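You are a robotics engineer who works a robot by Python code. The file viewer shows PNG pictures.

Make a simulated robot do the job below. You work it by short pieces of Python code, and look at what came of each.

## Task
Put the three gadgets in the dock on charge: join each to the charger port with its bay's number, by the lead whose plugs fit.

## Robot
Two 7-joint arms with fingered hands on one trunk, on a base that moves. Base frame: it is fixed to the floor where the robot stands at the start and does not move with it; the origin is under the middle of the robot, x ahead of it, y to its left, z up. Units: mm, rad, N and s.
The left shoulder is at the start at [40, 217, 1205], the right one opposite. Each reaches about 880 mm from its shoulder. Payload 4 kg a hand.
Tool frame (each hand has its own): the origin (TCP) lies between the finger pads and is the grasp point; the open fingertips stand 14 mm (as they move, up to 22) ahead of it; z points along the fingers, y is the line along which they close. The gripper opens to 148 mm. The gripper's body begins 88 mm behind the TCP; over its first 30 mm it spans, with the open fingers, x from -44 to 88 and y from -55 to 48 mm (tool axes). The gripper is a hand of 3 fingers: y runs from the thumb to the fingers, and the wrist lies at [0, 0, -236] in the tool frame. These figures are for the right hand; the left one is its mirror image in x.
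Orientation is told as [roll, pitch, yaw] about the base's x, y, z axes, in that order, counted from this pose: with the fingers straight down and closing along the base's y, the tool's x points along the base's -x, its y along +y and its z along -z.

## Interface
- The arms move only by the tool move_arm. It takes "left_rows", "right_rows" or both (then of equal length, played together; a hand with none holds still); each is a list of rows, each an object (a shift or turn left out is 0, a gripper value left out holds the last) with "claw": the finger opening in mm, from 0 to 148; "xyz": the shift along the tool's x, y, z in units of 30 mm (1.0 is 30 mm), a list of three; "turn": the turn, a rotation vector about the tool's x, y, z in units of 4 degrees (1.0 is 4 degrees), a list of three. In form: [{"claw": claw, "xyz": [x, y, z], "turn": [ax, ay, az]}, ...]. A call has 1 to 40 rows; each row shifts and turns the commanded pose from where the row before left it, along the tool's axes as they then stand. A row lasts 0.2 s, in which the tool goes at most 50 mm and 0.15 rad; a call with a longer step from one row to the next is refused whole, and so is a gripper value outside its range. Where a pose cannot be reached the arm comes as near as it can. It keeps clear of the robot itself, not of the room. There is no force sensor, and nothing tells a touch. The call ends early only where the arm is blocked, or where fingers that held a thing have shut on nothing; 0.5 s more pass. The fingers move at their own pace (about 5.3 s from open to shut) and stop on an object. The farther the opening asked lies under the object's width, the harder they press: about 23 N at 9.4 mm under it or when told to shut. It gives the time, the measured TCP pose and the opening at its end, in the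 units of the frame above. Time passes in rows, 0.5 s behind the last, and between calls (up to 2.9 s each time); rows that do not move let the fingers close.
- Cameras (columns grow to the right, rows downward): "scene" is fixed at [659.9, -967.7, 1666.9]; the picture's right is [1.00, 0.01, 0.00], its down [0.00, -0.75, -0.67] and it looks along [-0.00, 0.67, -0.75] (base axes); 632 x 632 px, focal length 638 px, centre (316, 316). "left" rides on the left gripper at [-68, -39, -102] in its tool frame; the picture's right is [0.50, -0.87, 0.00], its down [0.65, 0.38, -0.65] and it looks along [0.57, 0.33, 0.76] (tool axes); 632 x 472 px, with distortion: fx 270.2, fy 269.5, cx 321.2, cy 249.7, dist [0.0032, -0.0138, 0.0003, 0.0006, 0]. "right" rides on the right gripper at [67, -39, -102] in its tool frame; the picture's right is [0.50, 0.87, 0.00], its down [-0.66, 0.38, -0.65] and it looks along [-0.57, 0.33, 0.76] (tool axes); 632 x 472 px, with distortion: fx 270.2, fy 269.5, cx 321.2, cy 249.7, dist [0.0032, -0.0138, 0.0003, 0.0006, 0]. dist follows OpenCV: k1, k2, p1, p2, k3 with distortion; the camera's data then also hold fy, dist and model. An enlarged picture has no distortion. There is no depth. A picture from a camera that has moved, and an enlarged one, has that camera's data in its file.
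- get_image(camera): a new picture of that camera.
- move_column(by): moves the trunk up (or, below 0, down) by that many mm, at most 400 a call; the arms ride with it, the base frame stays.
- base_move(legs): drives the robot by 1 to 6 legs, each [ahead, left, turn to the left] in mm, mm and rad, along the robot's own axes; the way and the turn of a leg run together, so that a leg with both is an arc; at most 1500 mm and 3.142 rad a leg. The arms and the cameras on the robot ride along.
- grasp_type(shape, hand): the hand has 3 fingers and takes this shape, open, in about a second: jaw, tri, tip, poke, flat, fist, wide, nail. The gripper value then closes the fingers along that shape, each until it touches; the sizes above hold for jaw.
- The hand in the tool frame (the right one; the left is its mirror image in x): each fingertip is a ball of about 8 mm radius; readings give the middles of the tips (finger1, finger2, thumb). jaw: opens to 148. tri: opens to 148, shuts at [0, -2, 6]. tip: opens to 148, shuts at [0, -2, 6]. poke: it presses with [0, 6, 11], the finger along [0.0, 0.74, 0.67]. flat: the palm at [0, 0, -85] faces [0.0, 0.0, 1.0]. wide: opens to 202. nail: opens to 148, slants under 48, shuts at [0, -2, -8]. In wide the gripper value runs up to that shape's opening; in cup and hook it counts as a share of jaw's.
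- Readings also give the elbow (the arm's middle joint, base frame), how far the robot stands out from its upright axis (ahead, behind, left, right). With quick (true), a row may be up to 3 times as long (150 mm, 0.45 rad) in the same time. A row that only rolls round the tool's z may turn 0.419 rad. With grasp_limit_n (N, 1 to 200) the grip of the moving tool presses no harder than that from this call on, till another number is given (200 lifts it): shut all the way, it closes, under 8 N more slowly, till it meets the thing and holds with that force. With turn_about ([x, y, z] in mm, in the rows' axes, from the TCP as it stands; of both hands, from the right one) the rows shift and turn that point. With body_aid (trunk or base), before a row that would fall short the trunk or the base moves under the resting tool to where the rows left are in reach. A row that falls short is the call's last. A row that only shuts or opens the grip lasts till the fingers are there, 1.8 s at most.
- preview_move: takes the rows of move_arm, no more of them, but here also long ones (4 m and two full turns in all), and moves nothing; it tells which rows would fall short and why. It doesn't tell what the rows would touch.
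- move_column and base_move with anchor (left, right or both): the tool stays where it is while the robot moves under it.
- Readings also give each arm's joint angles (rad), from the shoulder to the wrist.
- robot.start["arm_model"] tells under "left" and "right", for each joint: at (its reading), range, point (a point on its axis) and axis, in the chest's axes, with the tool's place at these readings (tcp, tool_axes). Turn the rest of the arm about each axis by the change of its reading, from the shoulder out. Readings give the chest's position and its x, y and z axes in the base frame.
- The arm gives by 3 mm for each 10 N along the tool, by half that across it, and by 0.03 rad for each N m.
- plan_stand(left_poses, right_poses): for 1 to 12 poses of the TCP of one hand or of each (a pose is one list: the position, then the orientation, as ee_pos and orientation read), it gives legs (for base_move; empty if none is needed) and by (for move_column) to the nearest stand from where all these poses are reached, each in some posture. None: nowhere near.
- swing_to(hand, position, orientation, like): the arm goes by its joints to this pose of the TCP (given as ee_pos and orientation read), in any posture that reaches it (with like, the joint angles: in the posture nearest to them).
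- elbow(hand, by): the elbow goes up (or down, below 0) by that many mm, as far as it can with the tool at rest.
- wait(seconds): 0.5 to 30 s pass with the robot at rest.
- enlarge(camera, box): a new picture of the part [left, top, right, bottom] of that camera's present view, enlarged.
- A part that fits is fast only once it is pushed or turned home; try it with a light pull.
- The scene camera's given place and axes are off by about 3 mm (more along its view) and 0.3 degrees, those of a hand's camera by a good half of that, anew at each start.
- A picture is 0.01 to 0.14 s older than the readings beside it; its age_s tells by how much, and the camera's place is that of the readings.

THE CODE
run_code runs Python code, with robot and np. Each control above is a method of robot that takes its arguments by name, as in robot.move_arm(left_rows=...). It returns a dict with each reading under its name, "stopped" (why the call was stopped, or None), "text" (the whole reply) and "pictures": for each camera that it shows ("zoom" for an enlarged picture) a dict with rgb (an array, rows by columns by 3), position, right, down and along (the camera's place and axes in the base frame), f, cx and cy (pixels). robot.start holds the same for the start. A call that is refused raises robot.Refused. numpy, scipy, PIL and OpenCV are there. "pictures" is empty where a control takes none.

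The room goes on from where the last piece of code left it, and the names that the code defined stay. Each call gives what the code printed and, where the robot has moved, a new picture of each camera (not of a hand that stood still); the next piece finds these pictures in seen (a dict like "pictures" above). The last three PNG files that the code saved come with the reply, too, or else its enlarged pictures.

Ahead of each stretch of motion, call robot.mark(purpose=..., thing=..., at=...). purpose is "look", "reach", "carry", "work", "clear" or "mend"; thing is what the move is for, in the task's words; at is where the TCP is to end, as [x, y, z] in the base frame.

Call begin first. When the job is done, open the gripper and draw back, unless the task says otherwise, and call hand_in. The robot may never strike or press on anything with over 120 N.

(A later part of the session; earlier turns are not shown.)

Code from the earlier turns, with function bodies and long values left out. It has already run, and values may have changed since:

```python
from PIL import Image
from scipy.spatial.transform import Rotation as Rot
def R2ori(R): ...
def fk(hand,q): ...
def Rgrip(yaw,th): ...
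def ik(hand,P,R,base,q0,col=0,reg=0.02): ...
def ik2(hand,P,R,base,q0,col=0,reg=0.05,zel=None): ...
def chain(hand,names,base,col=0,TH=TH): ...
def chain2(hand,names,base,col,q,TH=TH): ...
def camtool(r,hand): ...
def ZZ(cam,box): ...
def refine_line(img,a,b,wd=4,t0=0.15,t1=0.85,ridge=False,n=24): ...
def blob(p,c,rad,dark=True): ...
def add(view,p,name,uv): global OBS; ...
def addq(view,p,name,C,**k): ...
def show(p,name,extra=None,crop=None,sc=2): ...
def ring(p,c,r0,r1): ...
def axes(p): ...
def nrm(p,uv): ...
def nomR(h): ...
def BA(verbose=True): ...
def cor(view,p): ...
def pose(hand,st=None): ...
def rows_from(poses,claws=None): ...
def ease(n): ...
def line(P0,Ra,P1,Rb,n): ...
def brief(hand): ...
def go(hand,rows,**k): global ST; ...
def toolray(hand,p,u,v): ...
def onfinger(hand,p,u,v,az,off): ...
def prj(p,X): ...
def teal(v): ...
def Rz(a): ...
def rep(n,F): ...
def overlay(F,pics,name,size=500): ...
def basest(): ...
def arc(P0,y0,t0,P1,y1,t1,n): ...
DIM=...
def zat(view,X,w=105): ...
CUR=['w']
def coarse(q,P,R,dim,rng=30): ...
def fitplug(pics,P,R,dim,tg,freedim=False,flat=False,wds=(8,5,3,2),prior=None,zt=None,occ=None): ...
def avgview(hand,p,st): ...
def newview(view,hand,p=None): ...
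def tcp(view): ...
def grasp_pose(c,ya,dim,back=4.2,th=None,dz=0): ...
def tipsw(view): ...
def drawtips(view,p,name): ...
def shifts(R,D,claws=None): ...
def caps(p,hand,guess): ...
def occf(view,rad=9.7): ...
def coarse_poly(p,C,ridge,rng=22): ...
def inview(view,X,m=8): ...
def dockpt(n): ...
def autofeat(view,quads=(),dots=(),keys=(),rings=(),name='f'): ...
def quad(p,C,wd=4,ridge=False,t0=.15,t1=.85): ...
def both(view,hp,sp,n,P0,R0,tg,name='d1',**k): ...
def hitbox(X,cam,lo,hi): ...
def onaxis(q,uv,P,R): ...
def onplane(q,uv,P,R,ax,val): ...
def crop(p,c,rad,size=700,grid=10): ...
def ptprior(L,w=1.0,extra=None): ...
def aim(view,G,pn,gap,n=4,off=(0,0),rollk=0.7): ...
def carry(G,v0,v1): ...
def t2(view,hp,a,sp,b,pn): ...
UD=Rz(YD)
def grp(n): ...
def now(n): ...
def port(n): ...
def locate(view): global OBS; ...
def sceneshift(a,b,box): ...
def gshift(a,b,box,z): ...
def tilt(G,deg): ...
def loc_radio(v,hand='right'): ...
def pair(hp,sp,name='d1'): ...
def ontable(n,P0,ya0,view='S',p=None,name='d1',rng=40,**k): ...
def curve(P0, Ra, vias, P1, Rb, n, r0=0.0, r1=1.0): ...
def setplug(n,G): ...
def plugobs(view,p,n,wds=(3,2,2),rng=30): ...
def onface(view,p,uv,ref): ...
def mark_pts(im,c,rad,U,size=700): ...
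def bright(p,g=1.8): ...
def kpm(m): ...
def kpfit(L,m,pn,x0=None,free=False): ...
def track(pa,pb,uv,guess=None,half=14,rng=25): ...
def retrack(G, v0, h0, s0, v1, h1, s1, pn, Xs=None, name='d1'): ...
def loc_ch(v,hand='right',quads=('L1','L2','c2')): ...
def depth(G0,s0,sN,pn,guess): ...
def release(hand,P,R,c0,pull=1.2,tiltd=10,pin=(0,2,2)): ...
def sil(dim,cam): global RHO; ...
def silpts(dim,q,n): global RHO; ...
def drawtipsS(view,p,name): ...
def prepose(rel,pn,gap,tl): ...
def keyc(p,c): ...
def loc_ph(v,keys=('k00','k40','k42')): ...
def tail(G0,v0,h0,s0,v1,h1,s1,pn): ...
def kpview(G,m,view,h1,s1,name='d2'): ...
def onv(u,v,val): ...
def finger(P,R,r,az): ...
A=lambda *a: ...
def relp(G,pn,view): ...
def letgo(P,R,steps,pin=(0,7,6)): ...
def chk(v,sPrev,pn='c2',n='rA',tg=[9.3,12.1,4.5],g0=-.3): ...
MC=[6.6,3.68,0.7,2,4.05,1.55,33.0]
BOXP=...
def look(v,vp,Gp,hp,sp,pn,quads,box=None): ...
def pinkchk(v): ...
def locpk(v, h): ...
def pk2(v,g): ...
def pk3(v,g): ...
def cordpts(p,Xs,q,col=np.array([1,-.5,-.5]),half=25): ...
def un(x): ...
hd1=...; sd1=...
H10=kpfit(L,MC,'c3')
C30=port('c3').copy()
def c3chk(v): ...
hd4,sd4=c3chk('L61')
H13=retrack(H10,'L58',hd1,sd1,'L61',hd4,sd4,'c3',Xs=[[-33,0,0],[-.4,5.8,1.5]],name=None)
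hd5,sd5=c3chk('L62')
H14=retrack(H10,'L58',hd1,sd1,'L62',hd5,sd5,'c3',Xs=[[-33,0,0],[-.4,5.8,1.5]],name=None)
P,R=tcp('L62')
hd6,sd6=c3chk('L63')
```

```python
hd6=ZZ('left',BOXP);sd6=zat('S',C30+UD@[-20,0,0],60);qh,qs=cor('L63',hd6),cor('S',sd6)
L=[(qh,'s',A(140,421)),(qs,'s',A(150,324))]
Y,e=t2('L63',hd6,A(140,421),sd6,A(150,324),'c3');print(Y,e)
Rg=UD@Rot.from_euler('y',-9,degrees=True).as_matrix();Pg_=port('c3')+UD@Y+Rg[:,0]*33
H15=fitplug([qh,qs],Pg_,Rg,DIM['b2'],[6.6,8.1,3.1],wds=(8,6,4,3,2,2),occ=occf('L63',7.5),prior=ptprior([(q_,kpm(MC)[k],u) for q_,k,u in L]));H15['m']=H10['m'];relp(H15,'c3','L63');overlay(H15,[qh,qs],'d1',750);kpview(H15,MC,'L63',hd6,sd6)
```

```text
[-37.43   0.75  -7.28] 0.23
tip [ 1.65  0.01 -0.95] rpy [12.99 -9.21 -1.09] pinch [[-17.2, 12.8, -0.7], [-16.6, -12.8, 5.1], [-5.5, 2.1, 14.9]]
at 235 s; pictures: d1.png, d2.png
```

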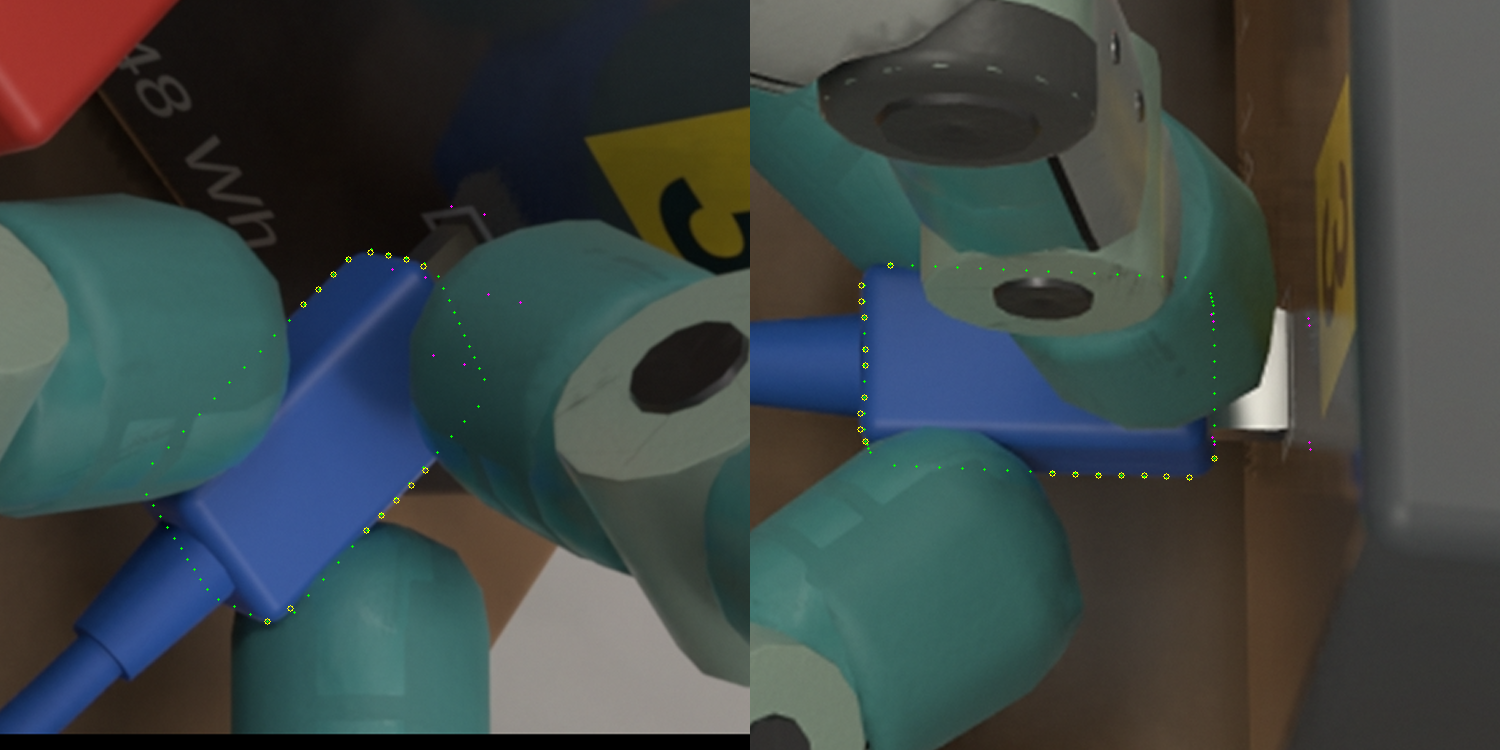

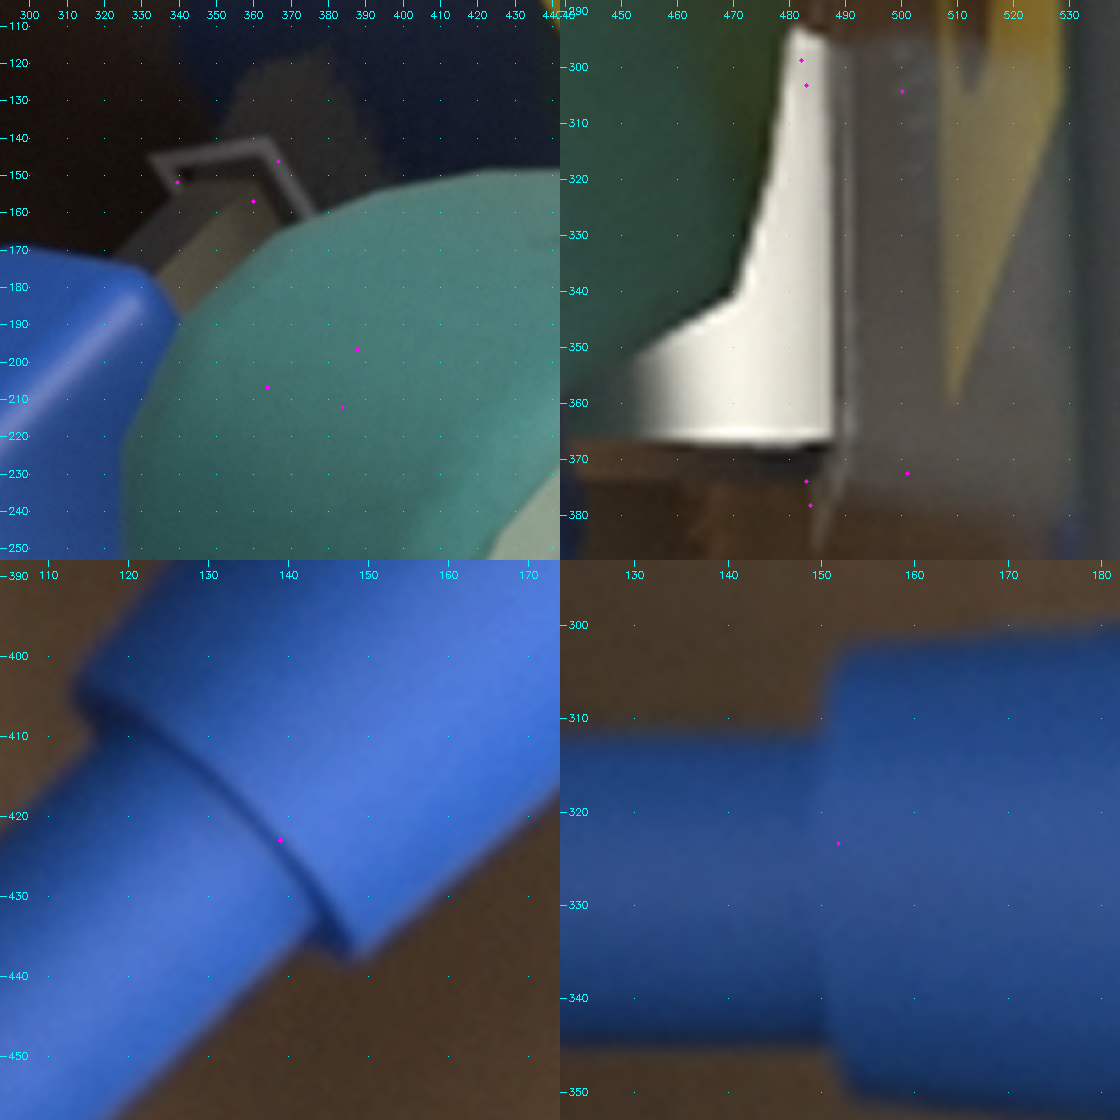

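```python
L=[(qh,'s',A(131.5,420.5)),(qs,'s',A(151.5,327))]
Y,e=t2('L63',hd6,L[0][2],sd6,L[1][2],'c3');print(Y,e)
Rg=UD@Rot.from_euler('xy',[3,-10],degrees=True).as_matrix();Pg_=port('c3')+UD@Y+Rg[:,0]*33
H15=fitplug([qh,qs],Pg_,Rg,DIM['b2'],[6.6,8.1,3.1],wds=(6,4,3,2,2),occ=occf('L63',7.5),prior=ptprior([(q_,kpm(MC)[k],u) for q_,k,u in L]));H15['m']=H10['m'];relp(H15,'c3','L63')
P,R=tcp('L63')
go('left',shifts(R,[UD@[.2,0,.3],UD@[.2,0,.3],UD@[.3,0,0]],[4,4,4]),grasp_limit_n=14)
hd7,sd7=c3chk('L64')
H16=retrack(H10,'L58',hd1,sd1,'L64',hd7,sd7,'c3',Xs=[[-33,0,0],[-.4,5.8,1.5]],name='d2')
```

```text
[-37.31   0.86  -8.61] 0.04
tip [1.26 0.23 0.2 ] rpy [  1.48 -12.91  -0.95] pinch [[-16.9, 12.6, 2.2], [-16.4, -13.7, 2.7], [-4.4, -1.1, 14.6]]
t 236.0 stop None pos [763.8, -676.8, 906.2] ori [-0.949, -0.035, 1.493] open 8.0 
 tips [[-12.0, 4.2, 5.7], [10.3, 4.5, 5.7], [-0.4, -4.9, 1.2]] q [1.962, -0.042, -2.005, 1.62, -2.625, 1.576, 1.422] el [554.6, -407.6, 1153.2] chest [156.9, -529.3, 1025.6]
charger [ 0.   -0.07  0.  ] 0.99
locate L64 4 max 1.0 [ 0.81 -0.66  0.37  0.7   0.03  0.62]
gap 5.00 tail side 0.97 up -4.61 res 0.11 0.96 0.97 pinch [-17.59   0.74  -1.82] tcp [-19.69  -0.36   5.  ]
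red plug corner px (array([469.4 ,  75.27]), 0.96)
0.8 [ -5.02 -25.69] | 0.97 [-5.2  10.52] | 0.97 [-4.67  5.42] | 0.98 [-5.39  2.76] | 
tip [ 2.33  0.23 -1.37] rpy [ 0.65 -1.18 -1.07] res 18.5 
pinch [[-18.5, 11.2, 0.5], [-18.2, -11.1, -0.3], [-16.4, -0.6, 10.1]]
at 236 s; pictures: scene, d1.png, d2.png
```

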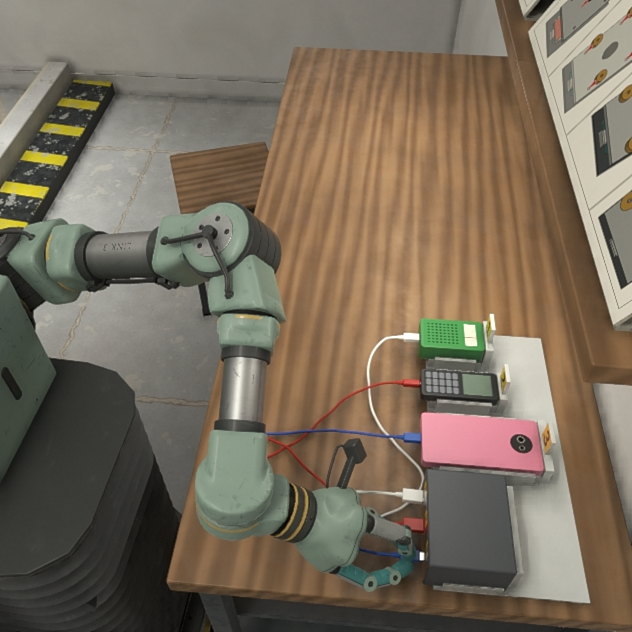

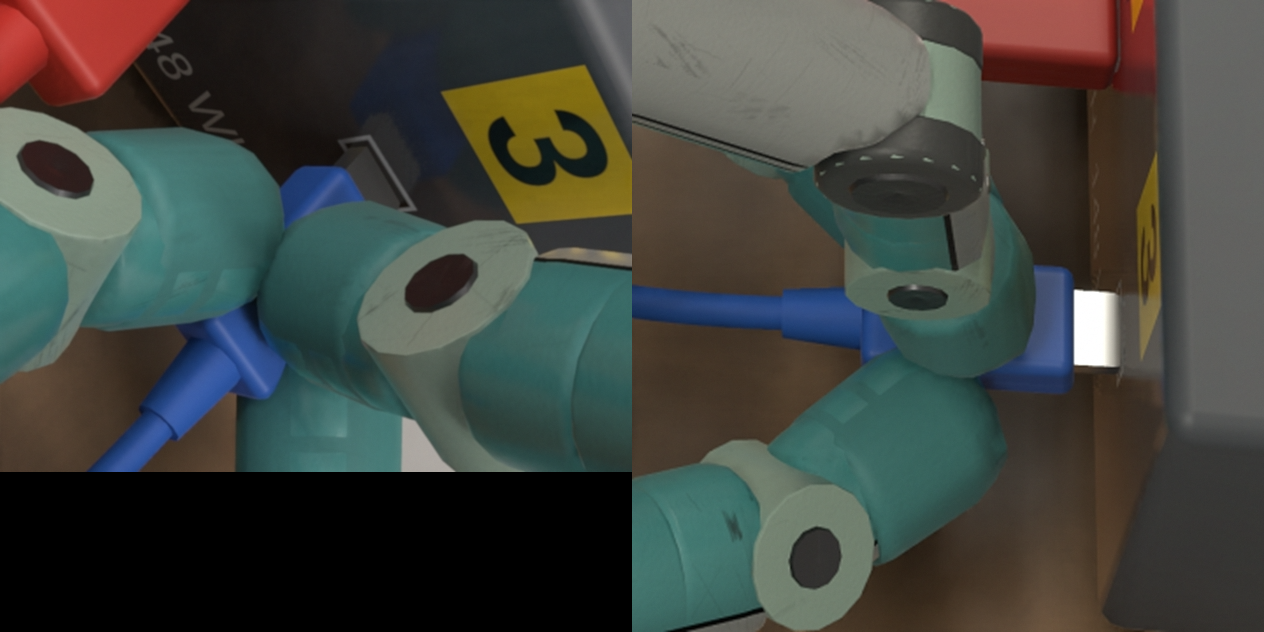

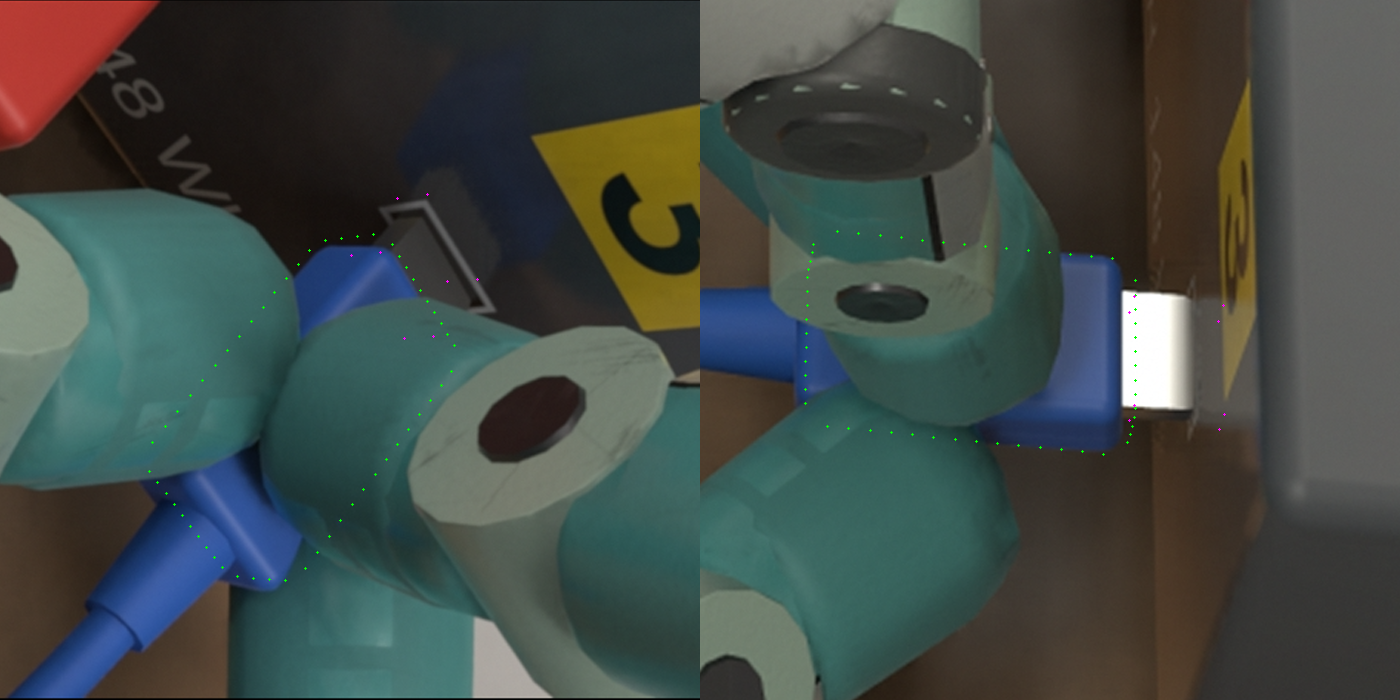

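```python
P,R=tcp('L64')
go('left',shifts(R,[UD@[.4,0,1.5],UD@[.6,-.1,1.2],UD@[1.2,0,.2]]))
hd8,sd8=c3chk('L65')
```

```text
t 237.3 stop None pos [764.1, -677.9, 909.7] ori [-0.945, -0.037, 1.494] open 7.3 
 tips [[-11.8, 3.2, 5.9], [10.3, 4.5, 5.7], [0.1, -3.8, 1.9]] q [1.963, -0.04, -2.0, 1.609, -2.615, 1.571, 1.408] el [553.4, -407.2, 1156.0] chest [156.5, -529.2, 1025.6]
charger [0.02 0.12 0.  ] 0.97
locate L65 4 max 0.7 [ 0.64 -1.23 -0.16  1.11  0.06  0.49]
gap 3.83 tail side 0.95 up 0.29 res 0.01 0.99 0.98 pinch [-16.45   0.65   1.45] tcp [-18.9   -0.36   7.94]
red plug corner px (array([469.1 ,  75.06]), 0.95)
at 237 s; pictures: scene, left, d1.png
```

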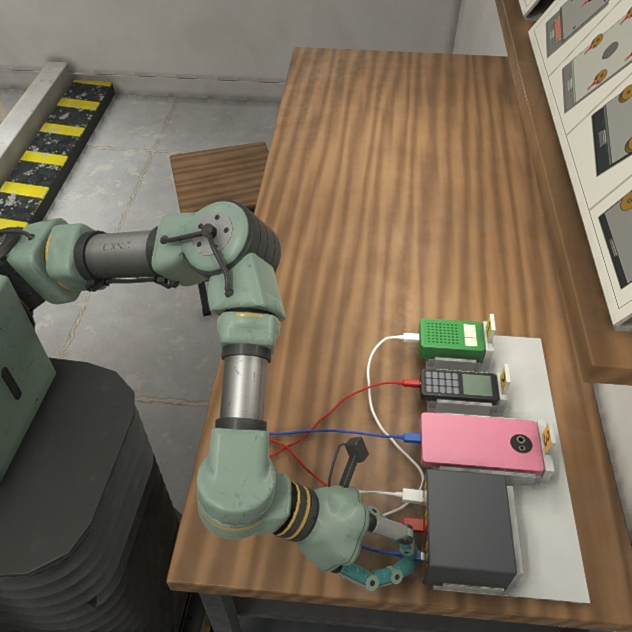

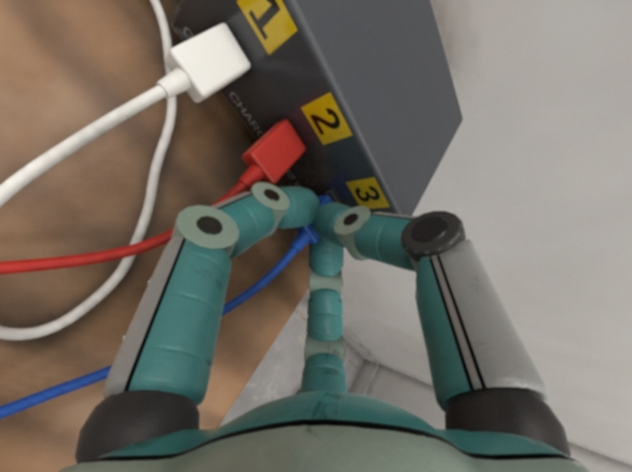

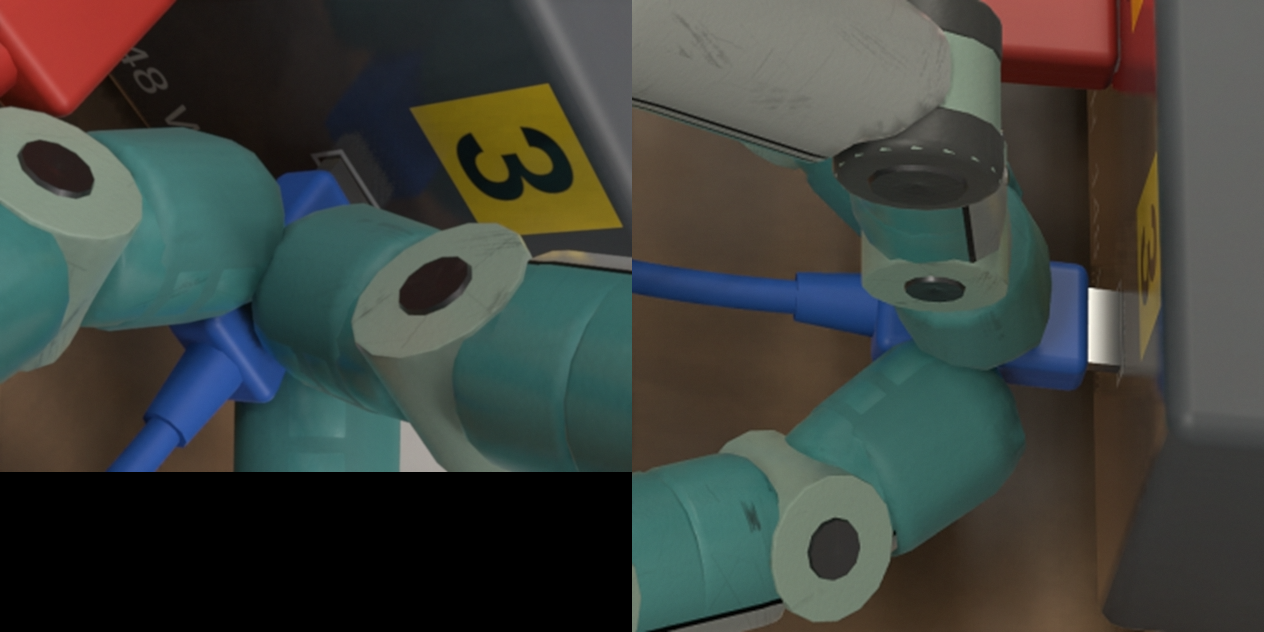

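```python
P,R=tcp('L65')
go('left',shifts(R,[UD@[2.0,-.2,-.4],UD@[2.2,-.1,-.3],UD@[2.2,0,0],UD@[1.8,0,0]]))
hd9,sd9=c3chk('L66')
```

```text
t 239.1 stop None pos [772.1, -679.0, 911.6] ori [-0.946, -0.033, 1.499] open 8.2 
 tips [[-10.2, 4.3, 4.7], [10.4, 2.8, 5.1], [0.1, -3.8, 1.9]] q [1.953, -0.044, -1.998, 1.58, -2.613, 1.56, 1.4] el [557.4, -409.1, 1149.2] chest [155.0, -529.7, 1025.5]
charger [-0.04 -0.02 -0.  ] 0.94
locate L66 4 max 0.8 [ 0.38 -0.24  0.44  0.43 -0.16  0.5 ]
gap -0.14 tail side -1.43 up 0.58 res 0.02 0.99 0.99 pinch [-15.54  -1.37   2.55] tcp [-17.45  -1.48   8.29]
red plug corner px (array([468.88,  73.93]), 0.93)
at 239 s; pictures: scene, left, d1.png
```

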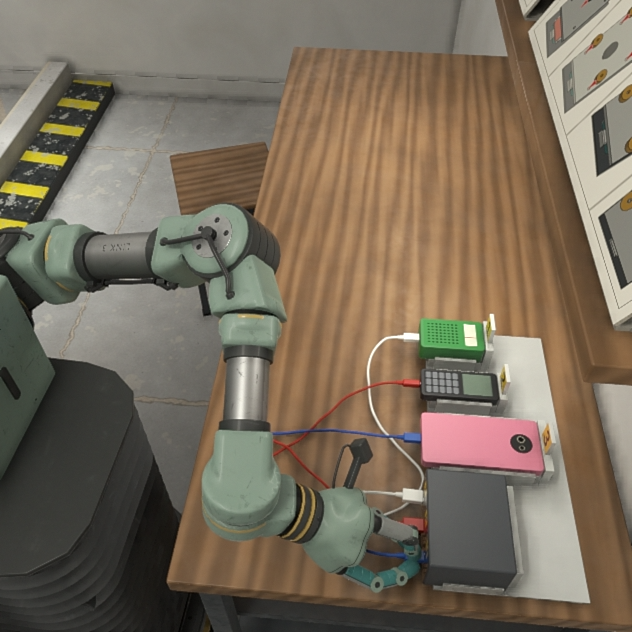

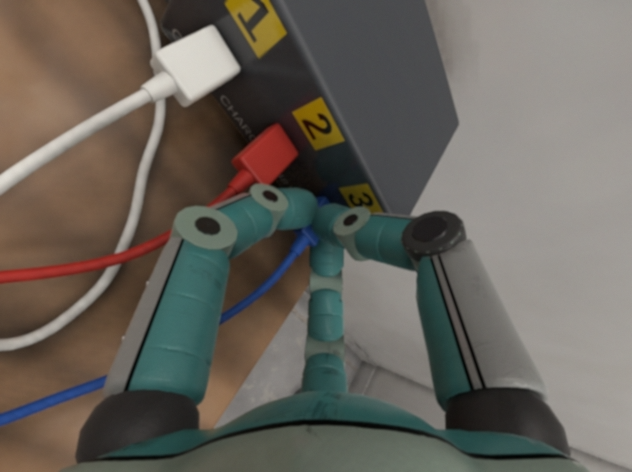

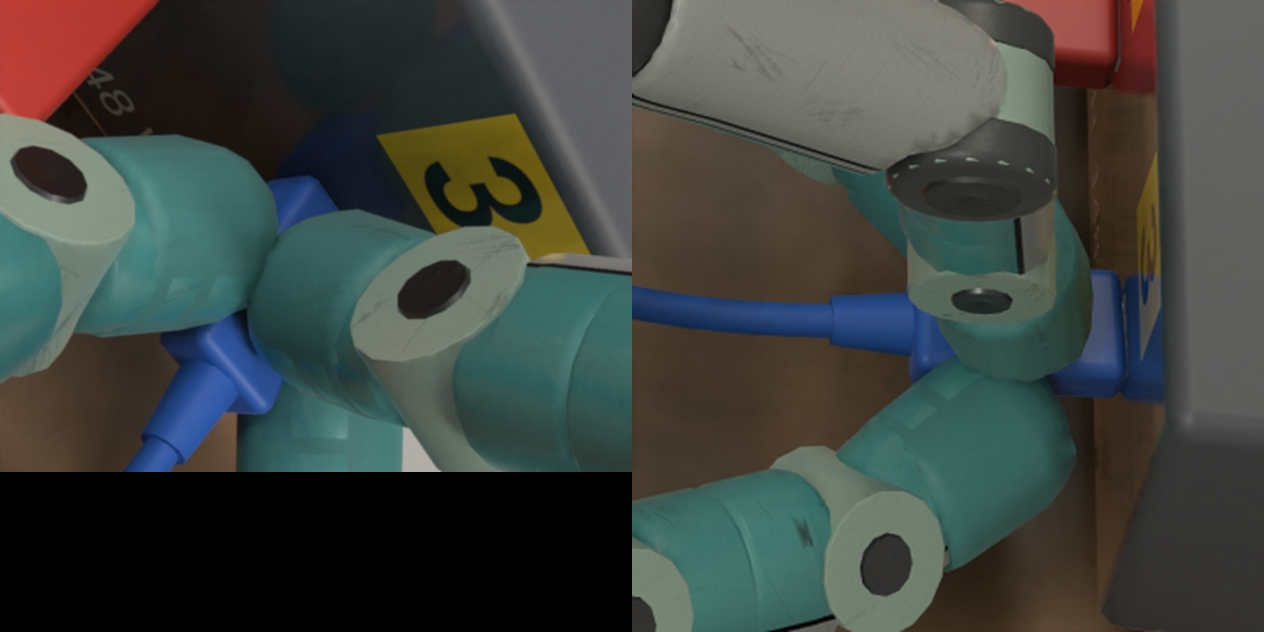

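```python
P,R=tcp('L66')
go('left',shifts(R,[UD@[.5,1.0,-.4]]))
hd10,sd10=c3chk('L67');pair(hd10,sd10,'d2')
robot.mark(purpose='work',thing='light pull on the blue plug in charger port 3',at=(P+UD@[-4,0,0]).tolist())
go('left',shifts(R,[UD@[-2.6,-.3,0],UD@[-2.6,-.4,0],UD@[-2.0,-.3,0]]))
hd11,sd11=c3chk('L68')
```

```text
t 239.6 stop None pos [772.1, -678.9, 911.4] ori [-0.948, -0.032, 1.499] open 8.2 
 tips [[-10.2, 4.3, 4.7], [10.4, 2.8, 5.1], [0.1, -3.8, 1.9]] q [1.953, -0.042, -1.998, 1.581, -2.615, 1.56, 1.401] el [553.4, -406.5, 1150.1] chest [155.0, -529.8, 1025.5]
charger [-0.04 -0.02  0.  ] 0.94
locate L67 4 max 0.7 [ 0.38 -0.24  0.41  0.35 -0.09  0.36]
gap -0.15 tail side -1.40 up 0.54 res 0.04 0.98 0.99 pinch [-15.64  -1.25   2.4 ] tcp [-17.55  -1.35   8.15]
red plug corner px (array([468.87,  74.01]), 0.93)
t 240.7 stop None pos [769.8, -677.6, 909.1] ori [-0.952, -0.031, 1.498] open 8.1 
 tips [[-11.7, 3.2, 5.0], [10.9, 3.0, 6.2], [0.1, -3.8, 1.9]] q [1.957, -0.04, -2.0, 1.6, -2.627, 1.567, 1.417] el [556.0, -405.7, 1152.7] chest [156.8, -530.4, 1024.5]
charger [-0.03  0.06  0.  ] 0.94
locate L68 4 max 0.8 [ 0.45 -0.22  0.69  0.27  0.04  0.36]
gap -0.21 tail side 0.09 up -1.03 res 0.04 0.99 0.99 pinch [-16.16  -0.25   1.13] tcp [-18.92  -0.85   6.89]
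red plug corner px (array([468.26,  73.59]), 0.92)
at 241 s; pictures: scene, d2.png, d1.png
```

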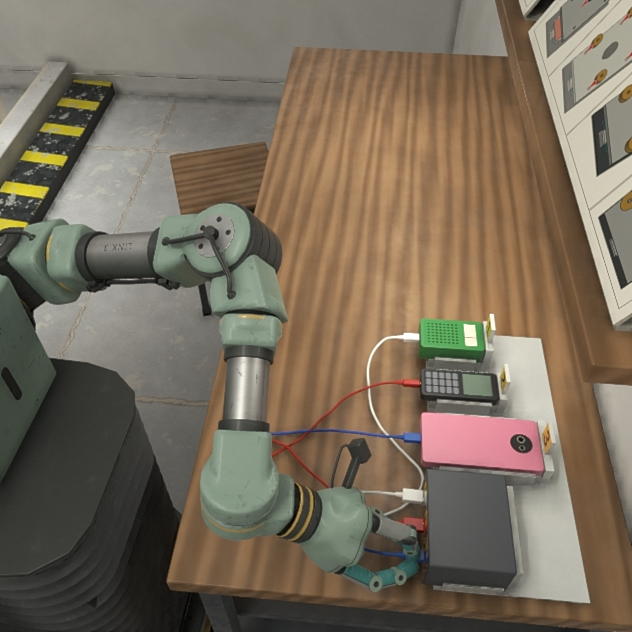

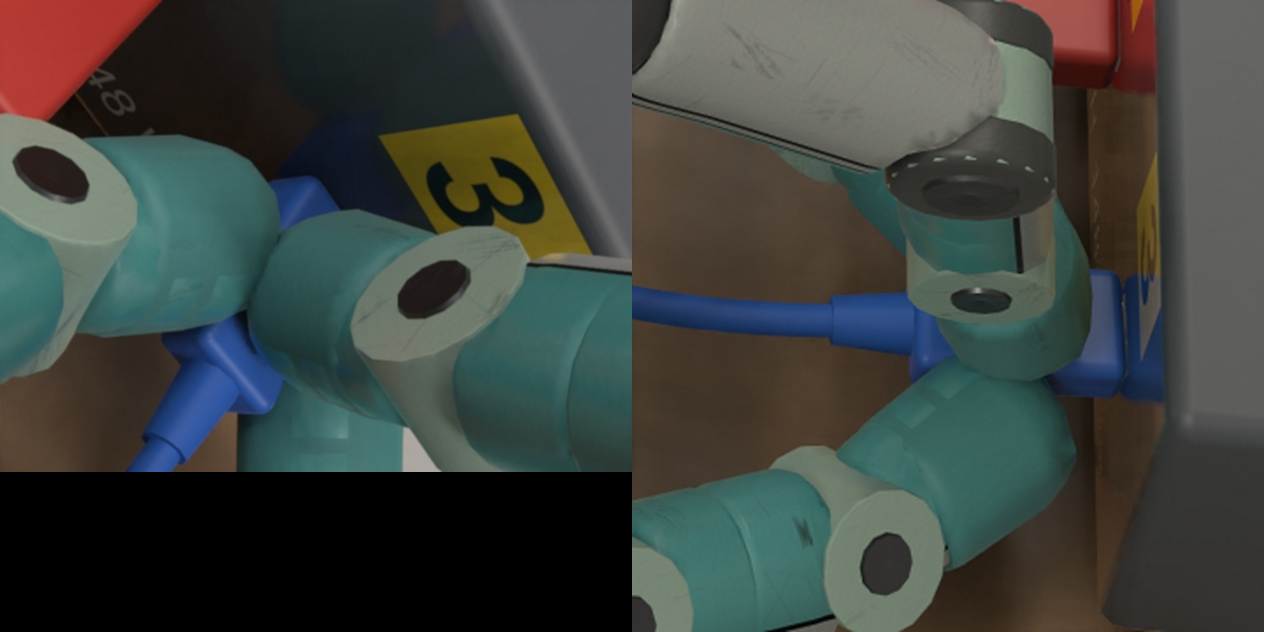

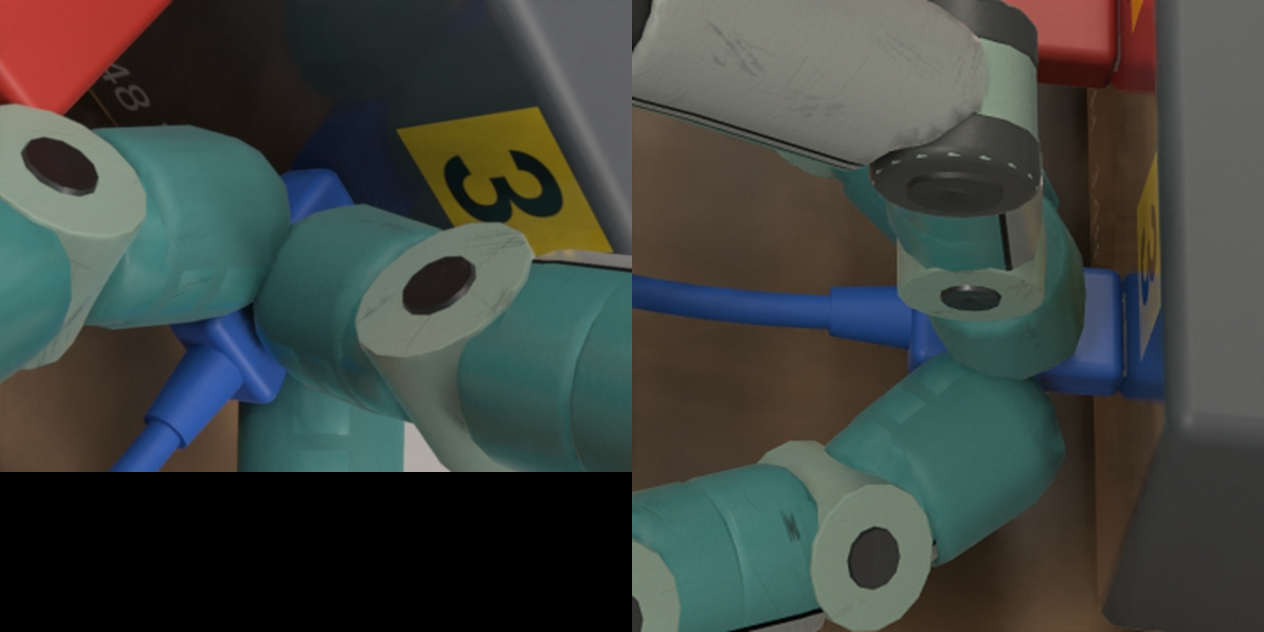

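```python
P,R=tcp('L68')
go('left',shifts(R,[UD@[-1.1,-.2,.3],UD@[-1.0,-.2,.3]]))
hd12,sd12=c3chk('L69');pair(hd12,sd12,'d2')
g,Y=tail(H10,'L58',hd1,sd1,'L69',hd12,sd12,'c3')
if g<.15:
    robot.mark(purpose='clear',thing='blue plug in charger port 3',at=(P+UD@[-25,-6,35]).tolist())
    go('left',shifts(R,[UD@[1.6,-.1,1.0],UD@[.8,-.3,1.4],UD@[0,-.5,1.2],UD@[-.6,-.5,.8]],[23,23,23,23]))
    hd13,sd13=c3chk('L70')
```

```text
t 242.2 stop None pos [768.4, -678.0, 909.8] ori [-0.953, -0.029, 1.499] open 7.5 
 tips [[-12.5, 2.6, 5.4], [10.9, 3.0, 6.2], [-0.1, -5.1, 2.3]] q [1.96, -0.04, -2.0, 1.606, -2.628, 1.573, 1.419] el [554.3, -406.5, 1152.1] chest [157.3, -529.4, 1026.2]
charger [-0.02  0.1   0.  ] 0.94
locate L69 4 max 1.1 [ 0.06 -0.94  0.61  0.84 -0.34  0.6 ]
gap -0.16 tail side 0.40 up -0.45 res 0.03 0.99 0.98 pinch [-16.68   0.17   1.8 ] tcp [-19.77  -0.83   7.41]
red plug corner px (array([468.98,  74.03]), 0.94)
gap -0.16 tail side 0.40 up -0.45 res 0.03 0.99 0.98 pinch [-16.68   0.17   1.8 ] tcp [-19.77  -0.83   7.41]
t 243.7 stop None pos [767.0, -680.7, 914.5] ori [-0.95, -0.03, 1.496] open 24.6 
 tips [[-15.9, 12.0, 4.1], [17.7, 9.3, 5.8], [0.0, -16.1, 3.7]] q [1.965, -0.042, -1.993, 1.597, -2.616, 1.571, 1.407] el [554.5, -406.5, 1155.5] chest [156.3, -530.0, 1024.8]
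charger [ 0.04 -0.15  0.  ] 0.98
locate L70 4 max 1.0 [ 0.1  -1.21  0.52  0.95 -0.07  0.41]
gap -1.57 tail side 0.32 up 1.38 res 1.77 0.77 0.99 pinch [-23.99  -3.34   0.56] tcp [-21.84  -2.8   12.13]
red plug corner px (array([467.58,  72.64]), 0.89)
at 244 s; pictures: scene, left, d2.png, d1.png
```

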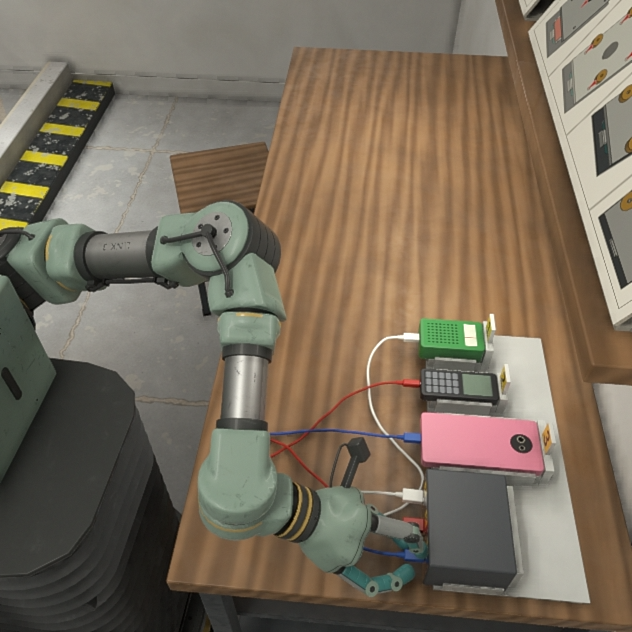

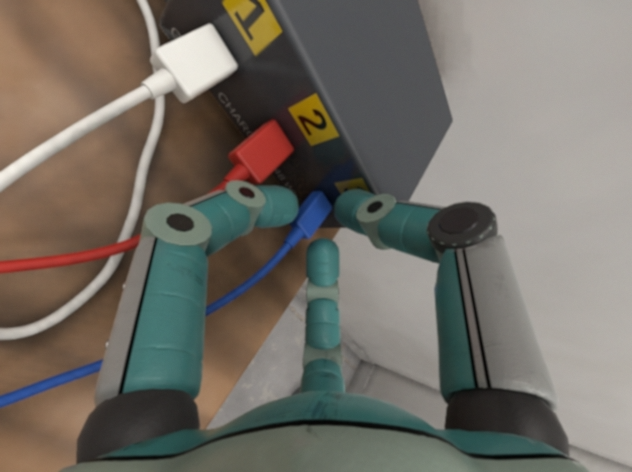

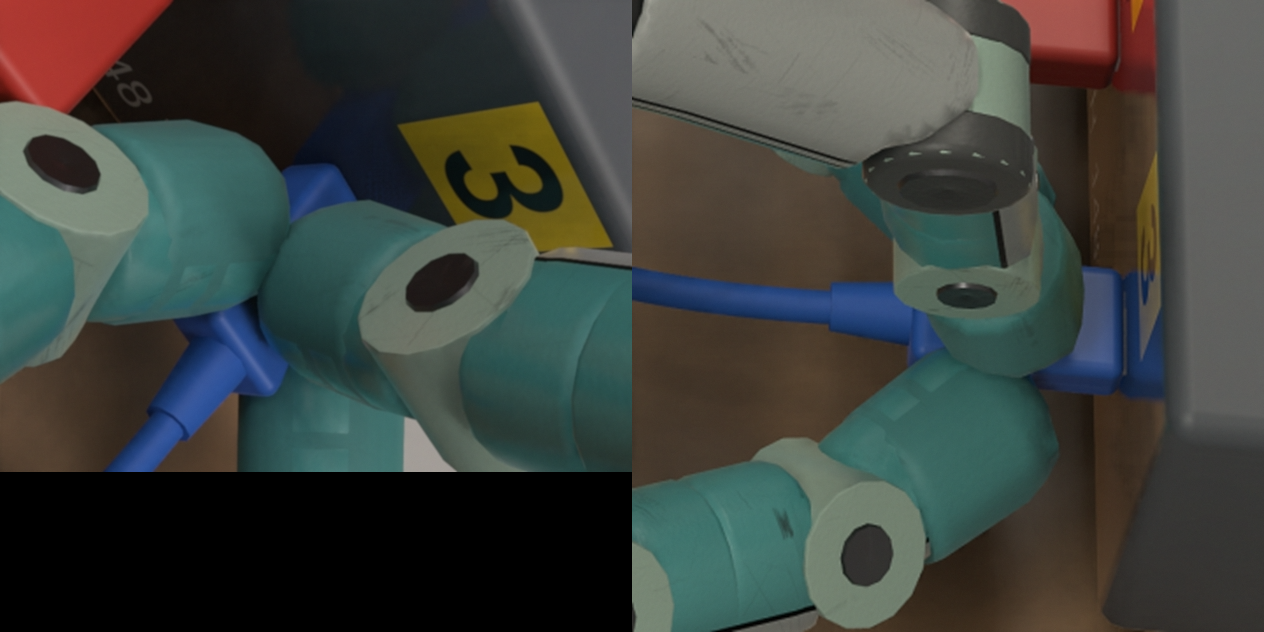

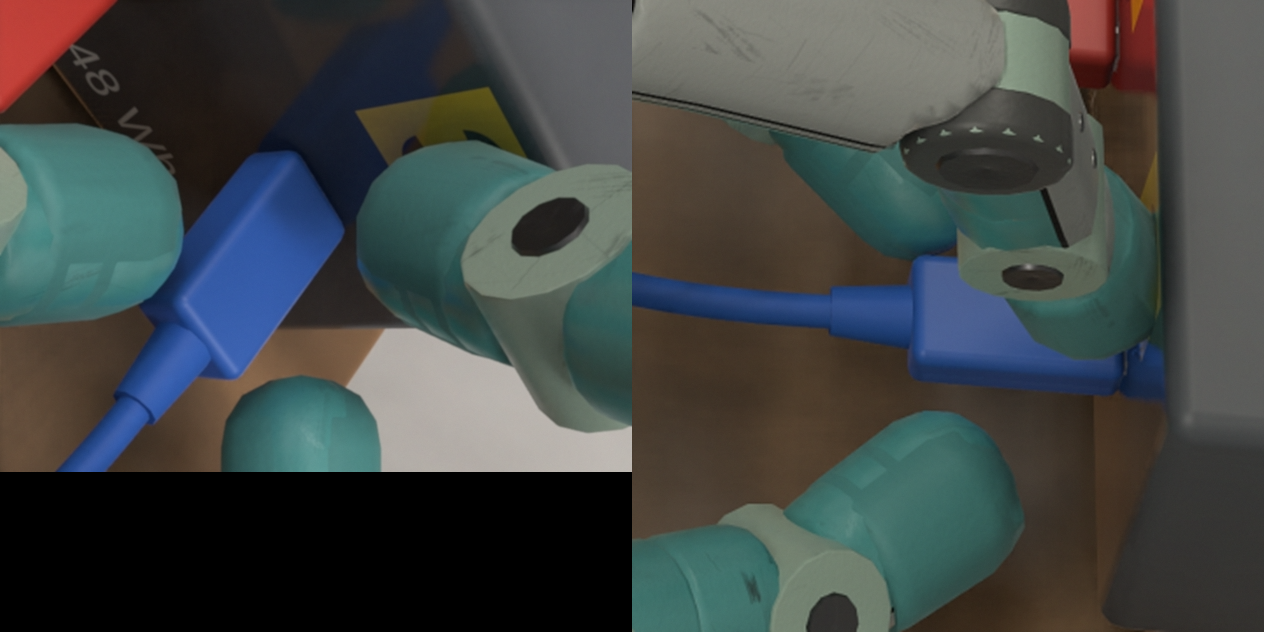

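```python
P,R=tcp('L70');print(((tipsw('L70')-port('c3'))@UD).round(1))
go('left',shifts(R,[UD@[-2,.6,2],UD@[-2.5,.3,5],UD@[-3,0,9],UD@[-4,0,12],UD@[-4,0,10]]))
newview('L71','left');autofeat('L71',quads=['L1','L2'],name='f');locate('L71')
T_=[]
for pn,n,tg in(('c1','wA',[9.3,12.1,4.5]),('c2','rA',[9.3,12.1,4.5]),('c3','b2',[6.6,8.1,3.1])):
    h=zat('L71',port(pn)+UD@[-12,0,0],105);s_=zat('S',port(pn)+UD@[-12,0,0],40);CUR[0]=n[0];qh,qs=cor('L71',h),cor('S',s_)
    try:
        G=fitplug([qh,qs],port(pn)+UD@[-.1,0,0],UD,DIM[n],tg,wds=(8,6,4,3,2,2),occ=occf('L71',8.5));print(pn,'face',(G['P']-port(pn))@UD,'rpy',Rot.from_matrix(UD.T@G['R']).as_euler('xyz',degrees=True),G['n'],round(G['rms'],2))
    except Exception as e: print(pn,e)
    T_.append(np.vstack([h['rgb'],s_['rgb']]))
Image.fromarray(np.hstack(T_)).resize((1700,990)).save('d1.png')
```

```text
[[-24.   13.5   0.5]
 [-20.9 -20.1   0.6]
 [ -7.9  -3.1  23.1]]
t 245.2 stop None pos [753.2, -676.2, 954.2] ori [-0.955, -0.029, 1.498] open 21.9 
 tips [[-16.8, 10.1, 5.4], [17.7, 9.3, 5.8], [-0.1, -20.0, 7.1]] q [2.047, -0.023, -1.95, 1.646, -2.56, 1.613, 1.37] el [545.8, -401.9, 1181.2] chest [156.7, -529.8, 1024.8]
locate L71 8 max 1.1 [ 0.44 -0.82 -0.16  0.65  0.38  0.34]
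c1 face [-0.44  0.01  0.72] rpy [-0.76 -0.33 -2.44] [46, 47] 0.37
c2 face [0.09 0.1  0.44] rpy [ 2.9  -3.71 -0.76] [45, 11] 0.33
c3 face [ 0.69  2.35 -5.21] rpy [-0.49 -1.25  0.11] [43] 0.19
at 245 s; pictures: scene, left, f.png, d1.png
```

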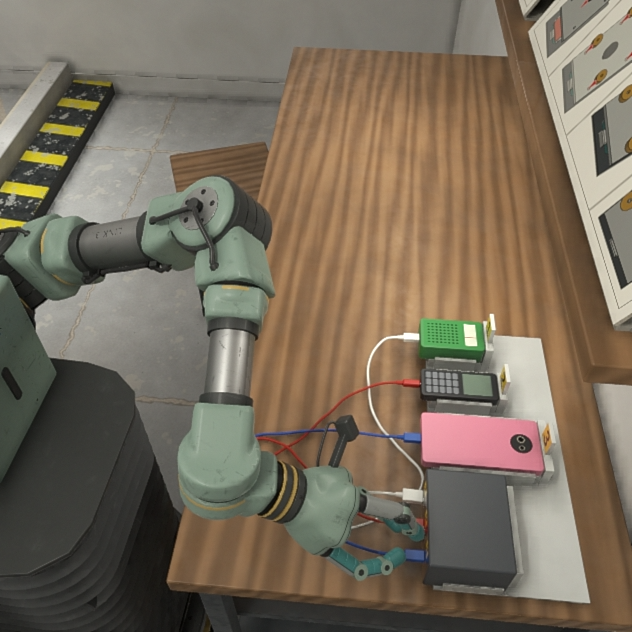

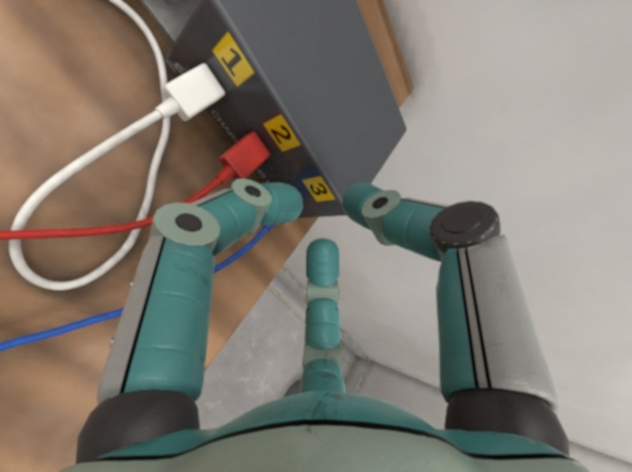

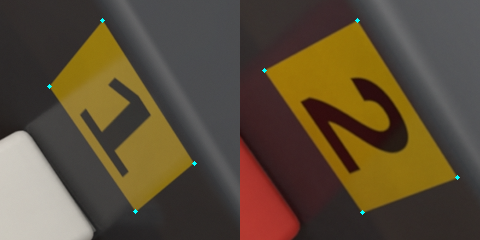

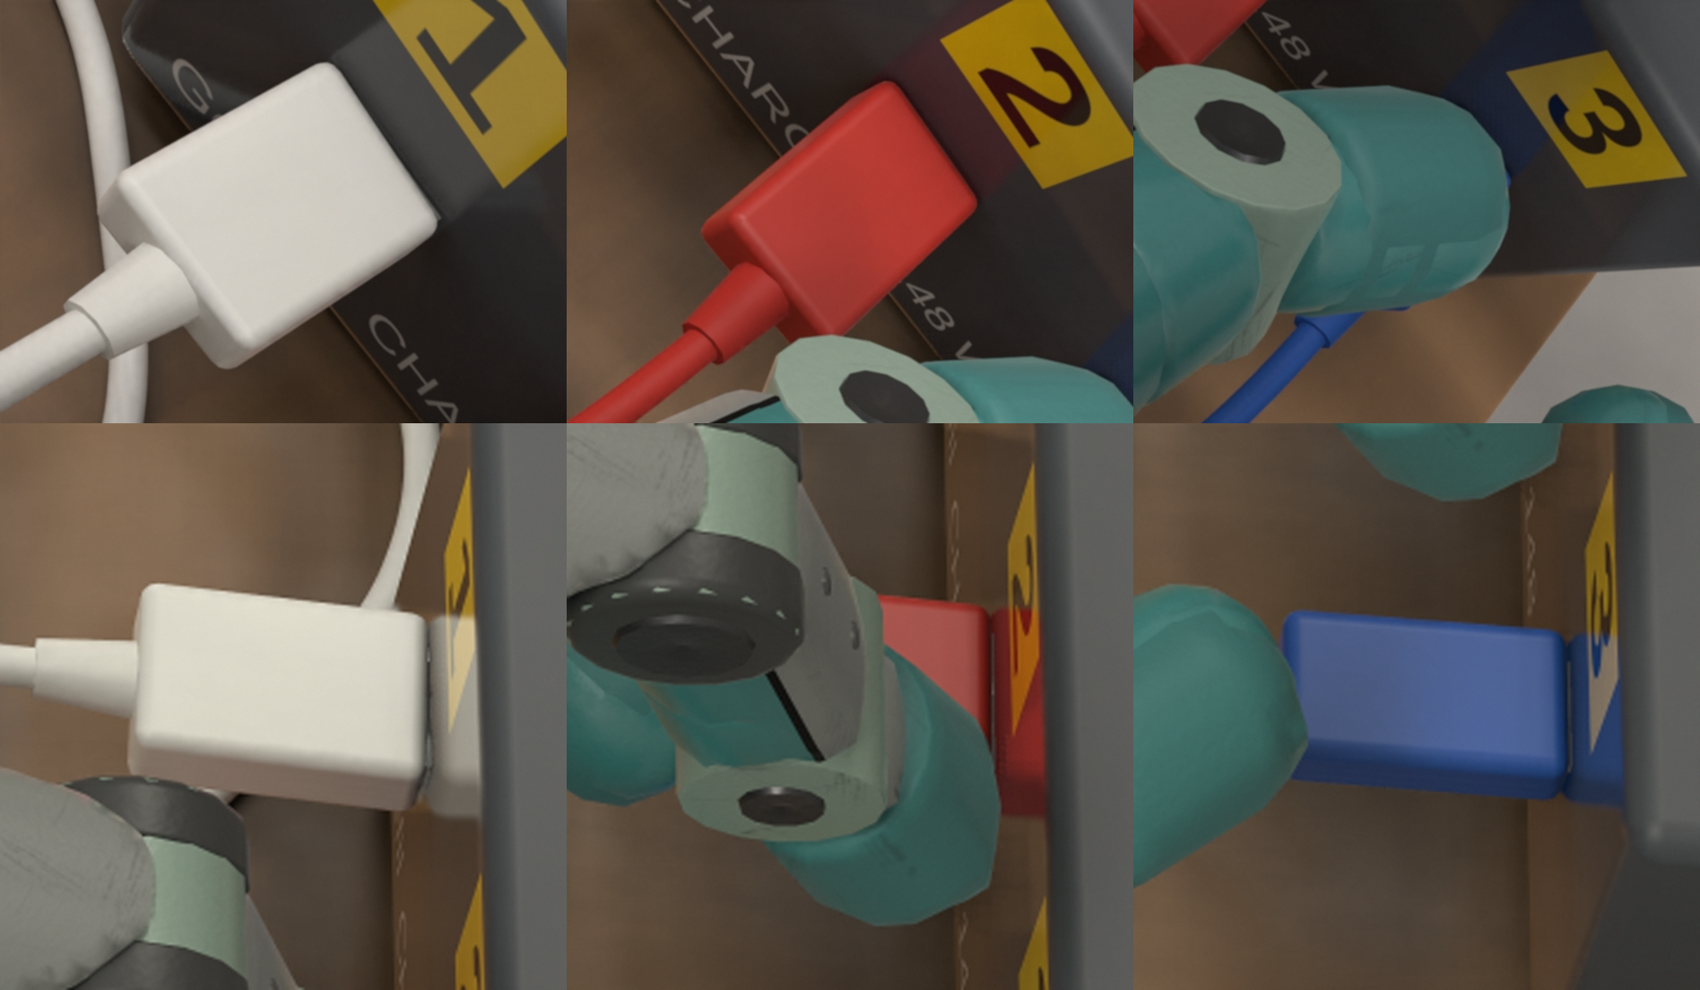

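```python
T_=[]
for pn,n,tg in(('ra','wS',[6.6,8.1,3.1]),('ph','rB',[9,4,4]),('pk','b1',[6.6,8.1,3.1])):
    s_=zat('S',port(pn)+UD@[-12,0,0],36);CUR[0]=n[0];qs=cor('S',s_)
    G=fitplug([qs],port(pn)+UD@[-.1,0,0],UD,DIM[n],tg,wds=(8,6,4,3,2,2),prior=lambda P,R:np.r_[(P[2]-port(pn)[2])*10,R[2,:2]*100]);print(pn,'face',(G['P']-port(pn))@UD,'rpy',Rot.from_matrix(UD.T@G['R']).as_euler('xyz',degrees=True),G['n'],round(G['rms'],2))
    T_.append(s_['rgb'])
Image.fromarray(np.hstack(T_)).resize((1800,600)).save('d1.png')
Image.fromarray(ZZ('scene',[360,290,600,600])['rgb']).save('d2.png')
```

```text
ra face [-0.21 -0.36 -0.  ] rpy [-0.16 -0.17  2.27] [45] 0.36
ph face [-0.06 -0.2   0.  ] rpy [-0.06 -0.01  0.35] [42] 0.28
pk face [-0.02 -0.03 -0.  ] rpy [-0.04 -0.16  0.18] [46] 0.3
at 245 s; pictures: d1.png, d2.png
```

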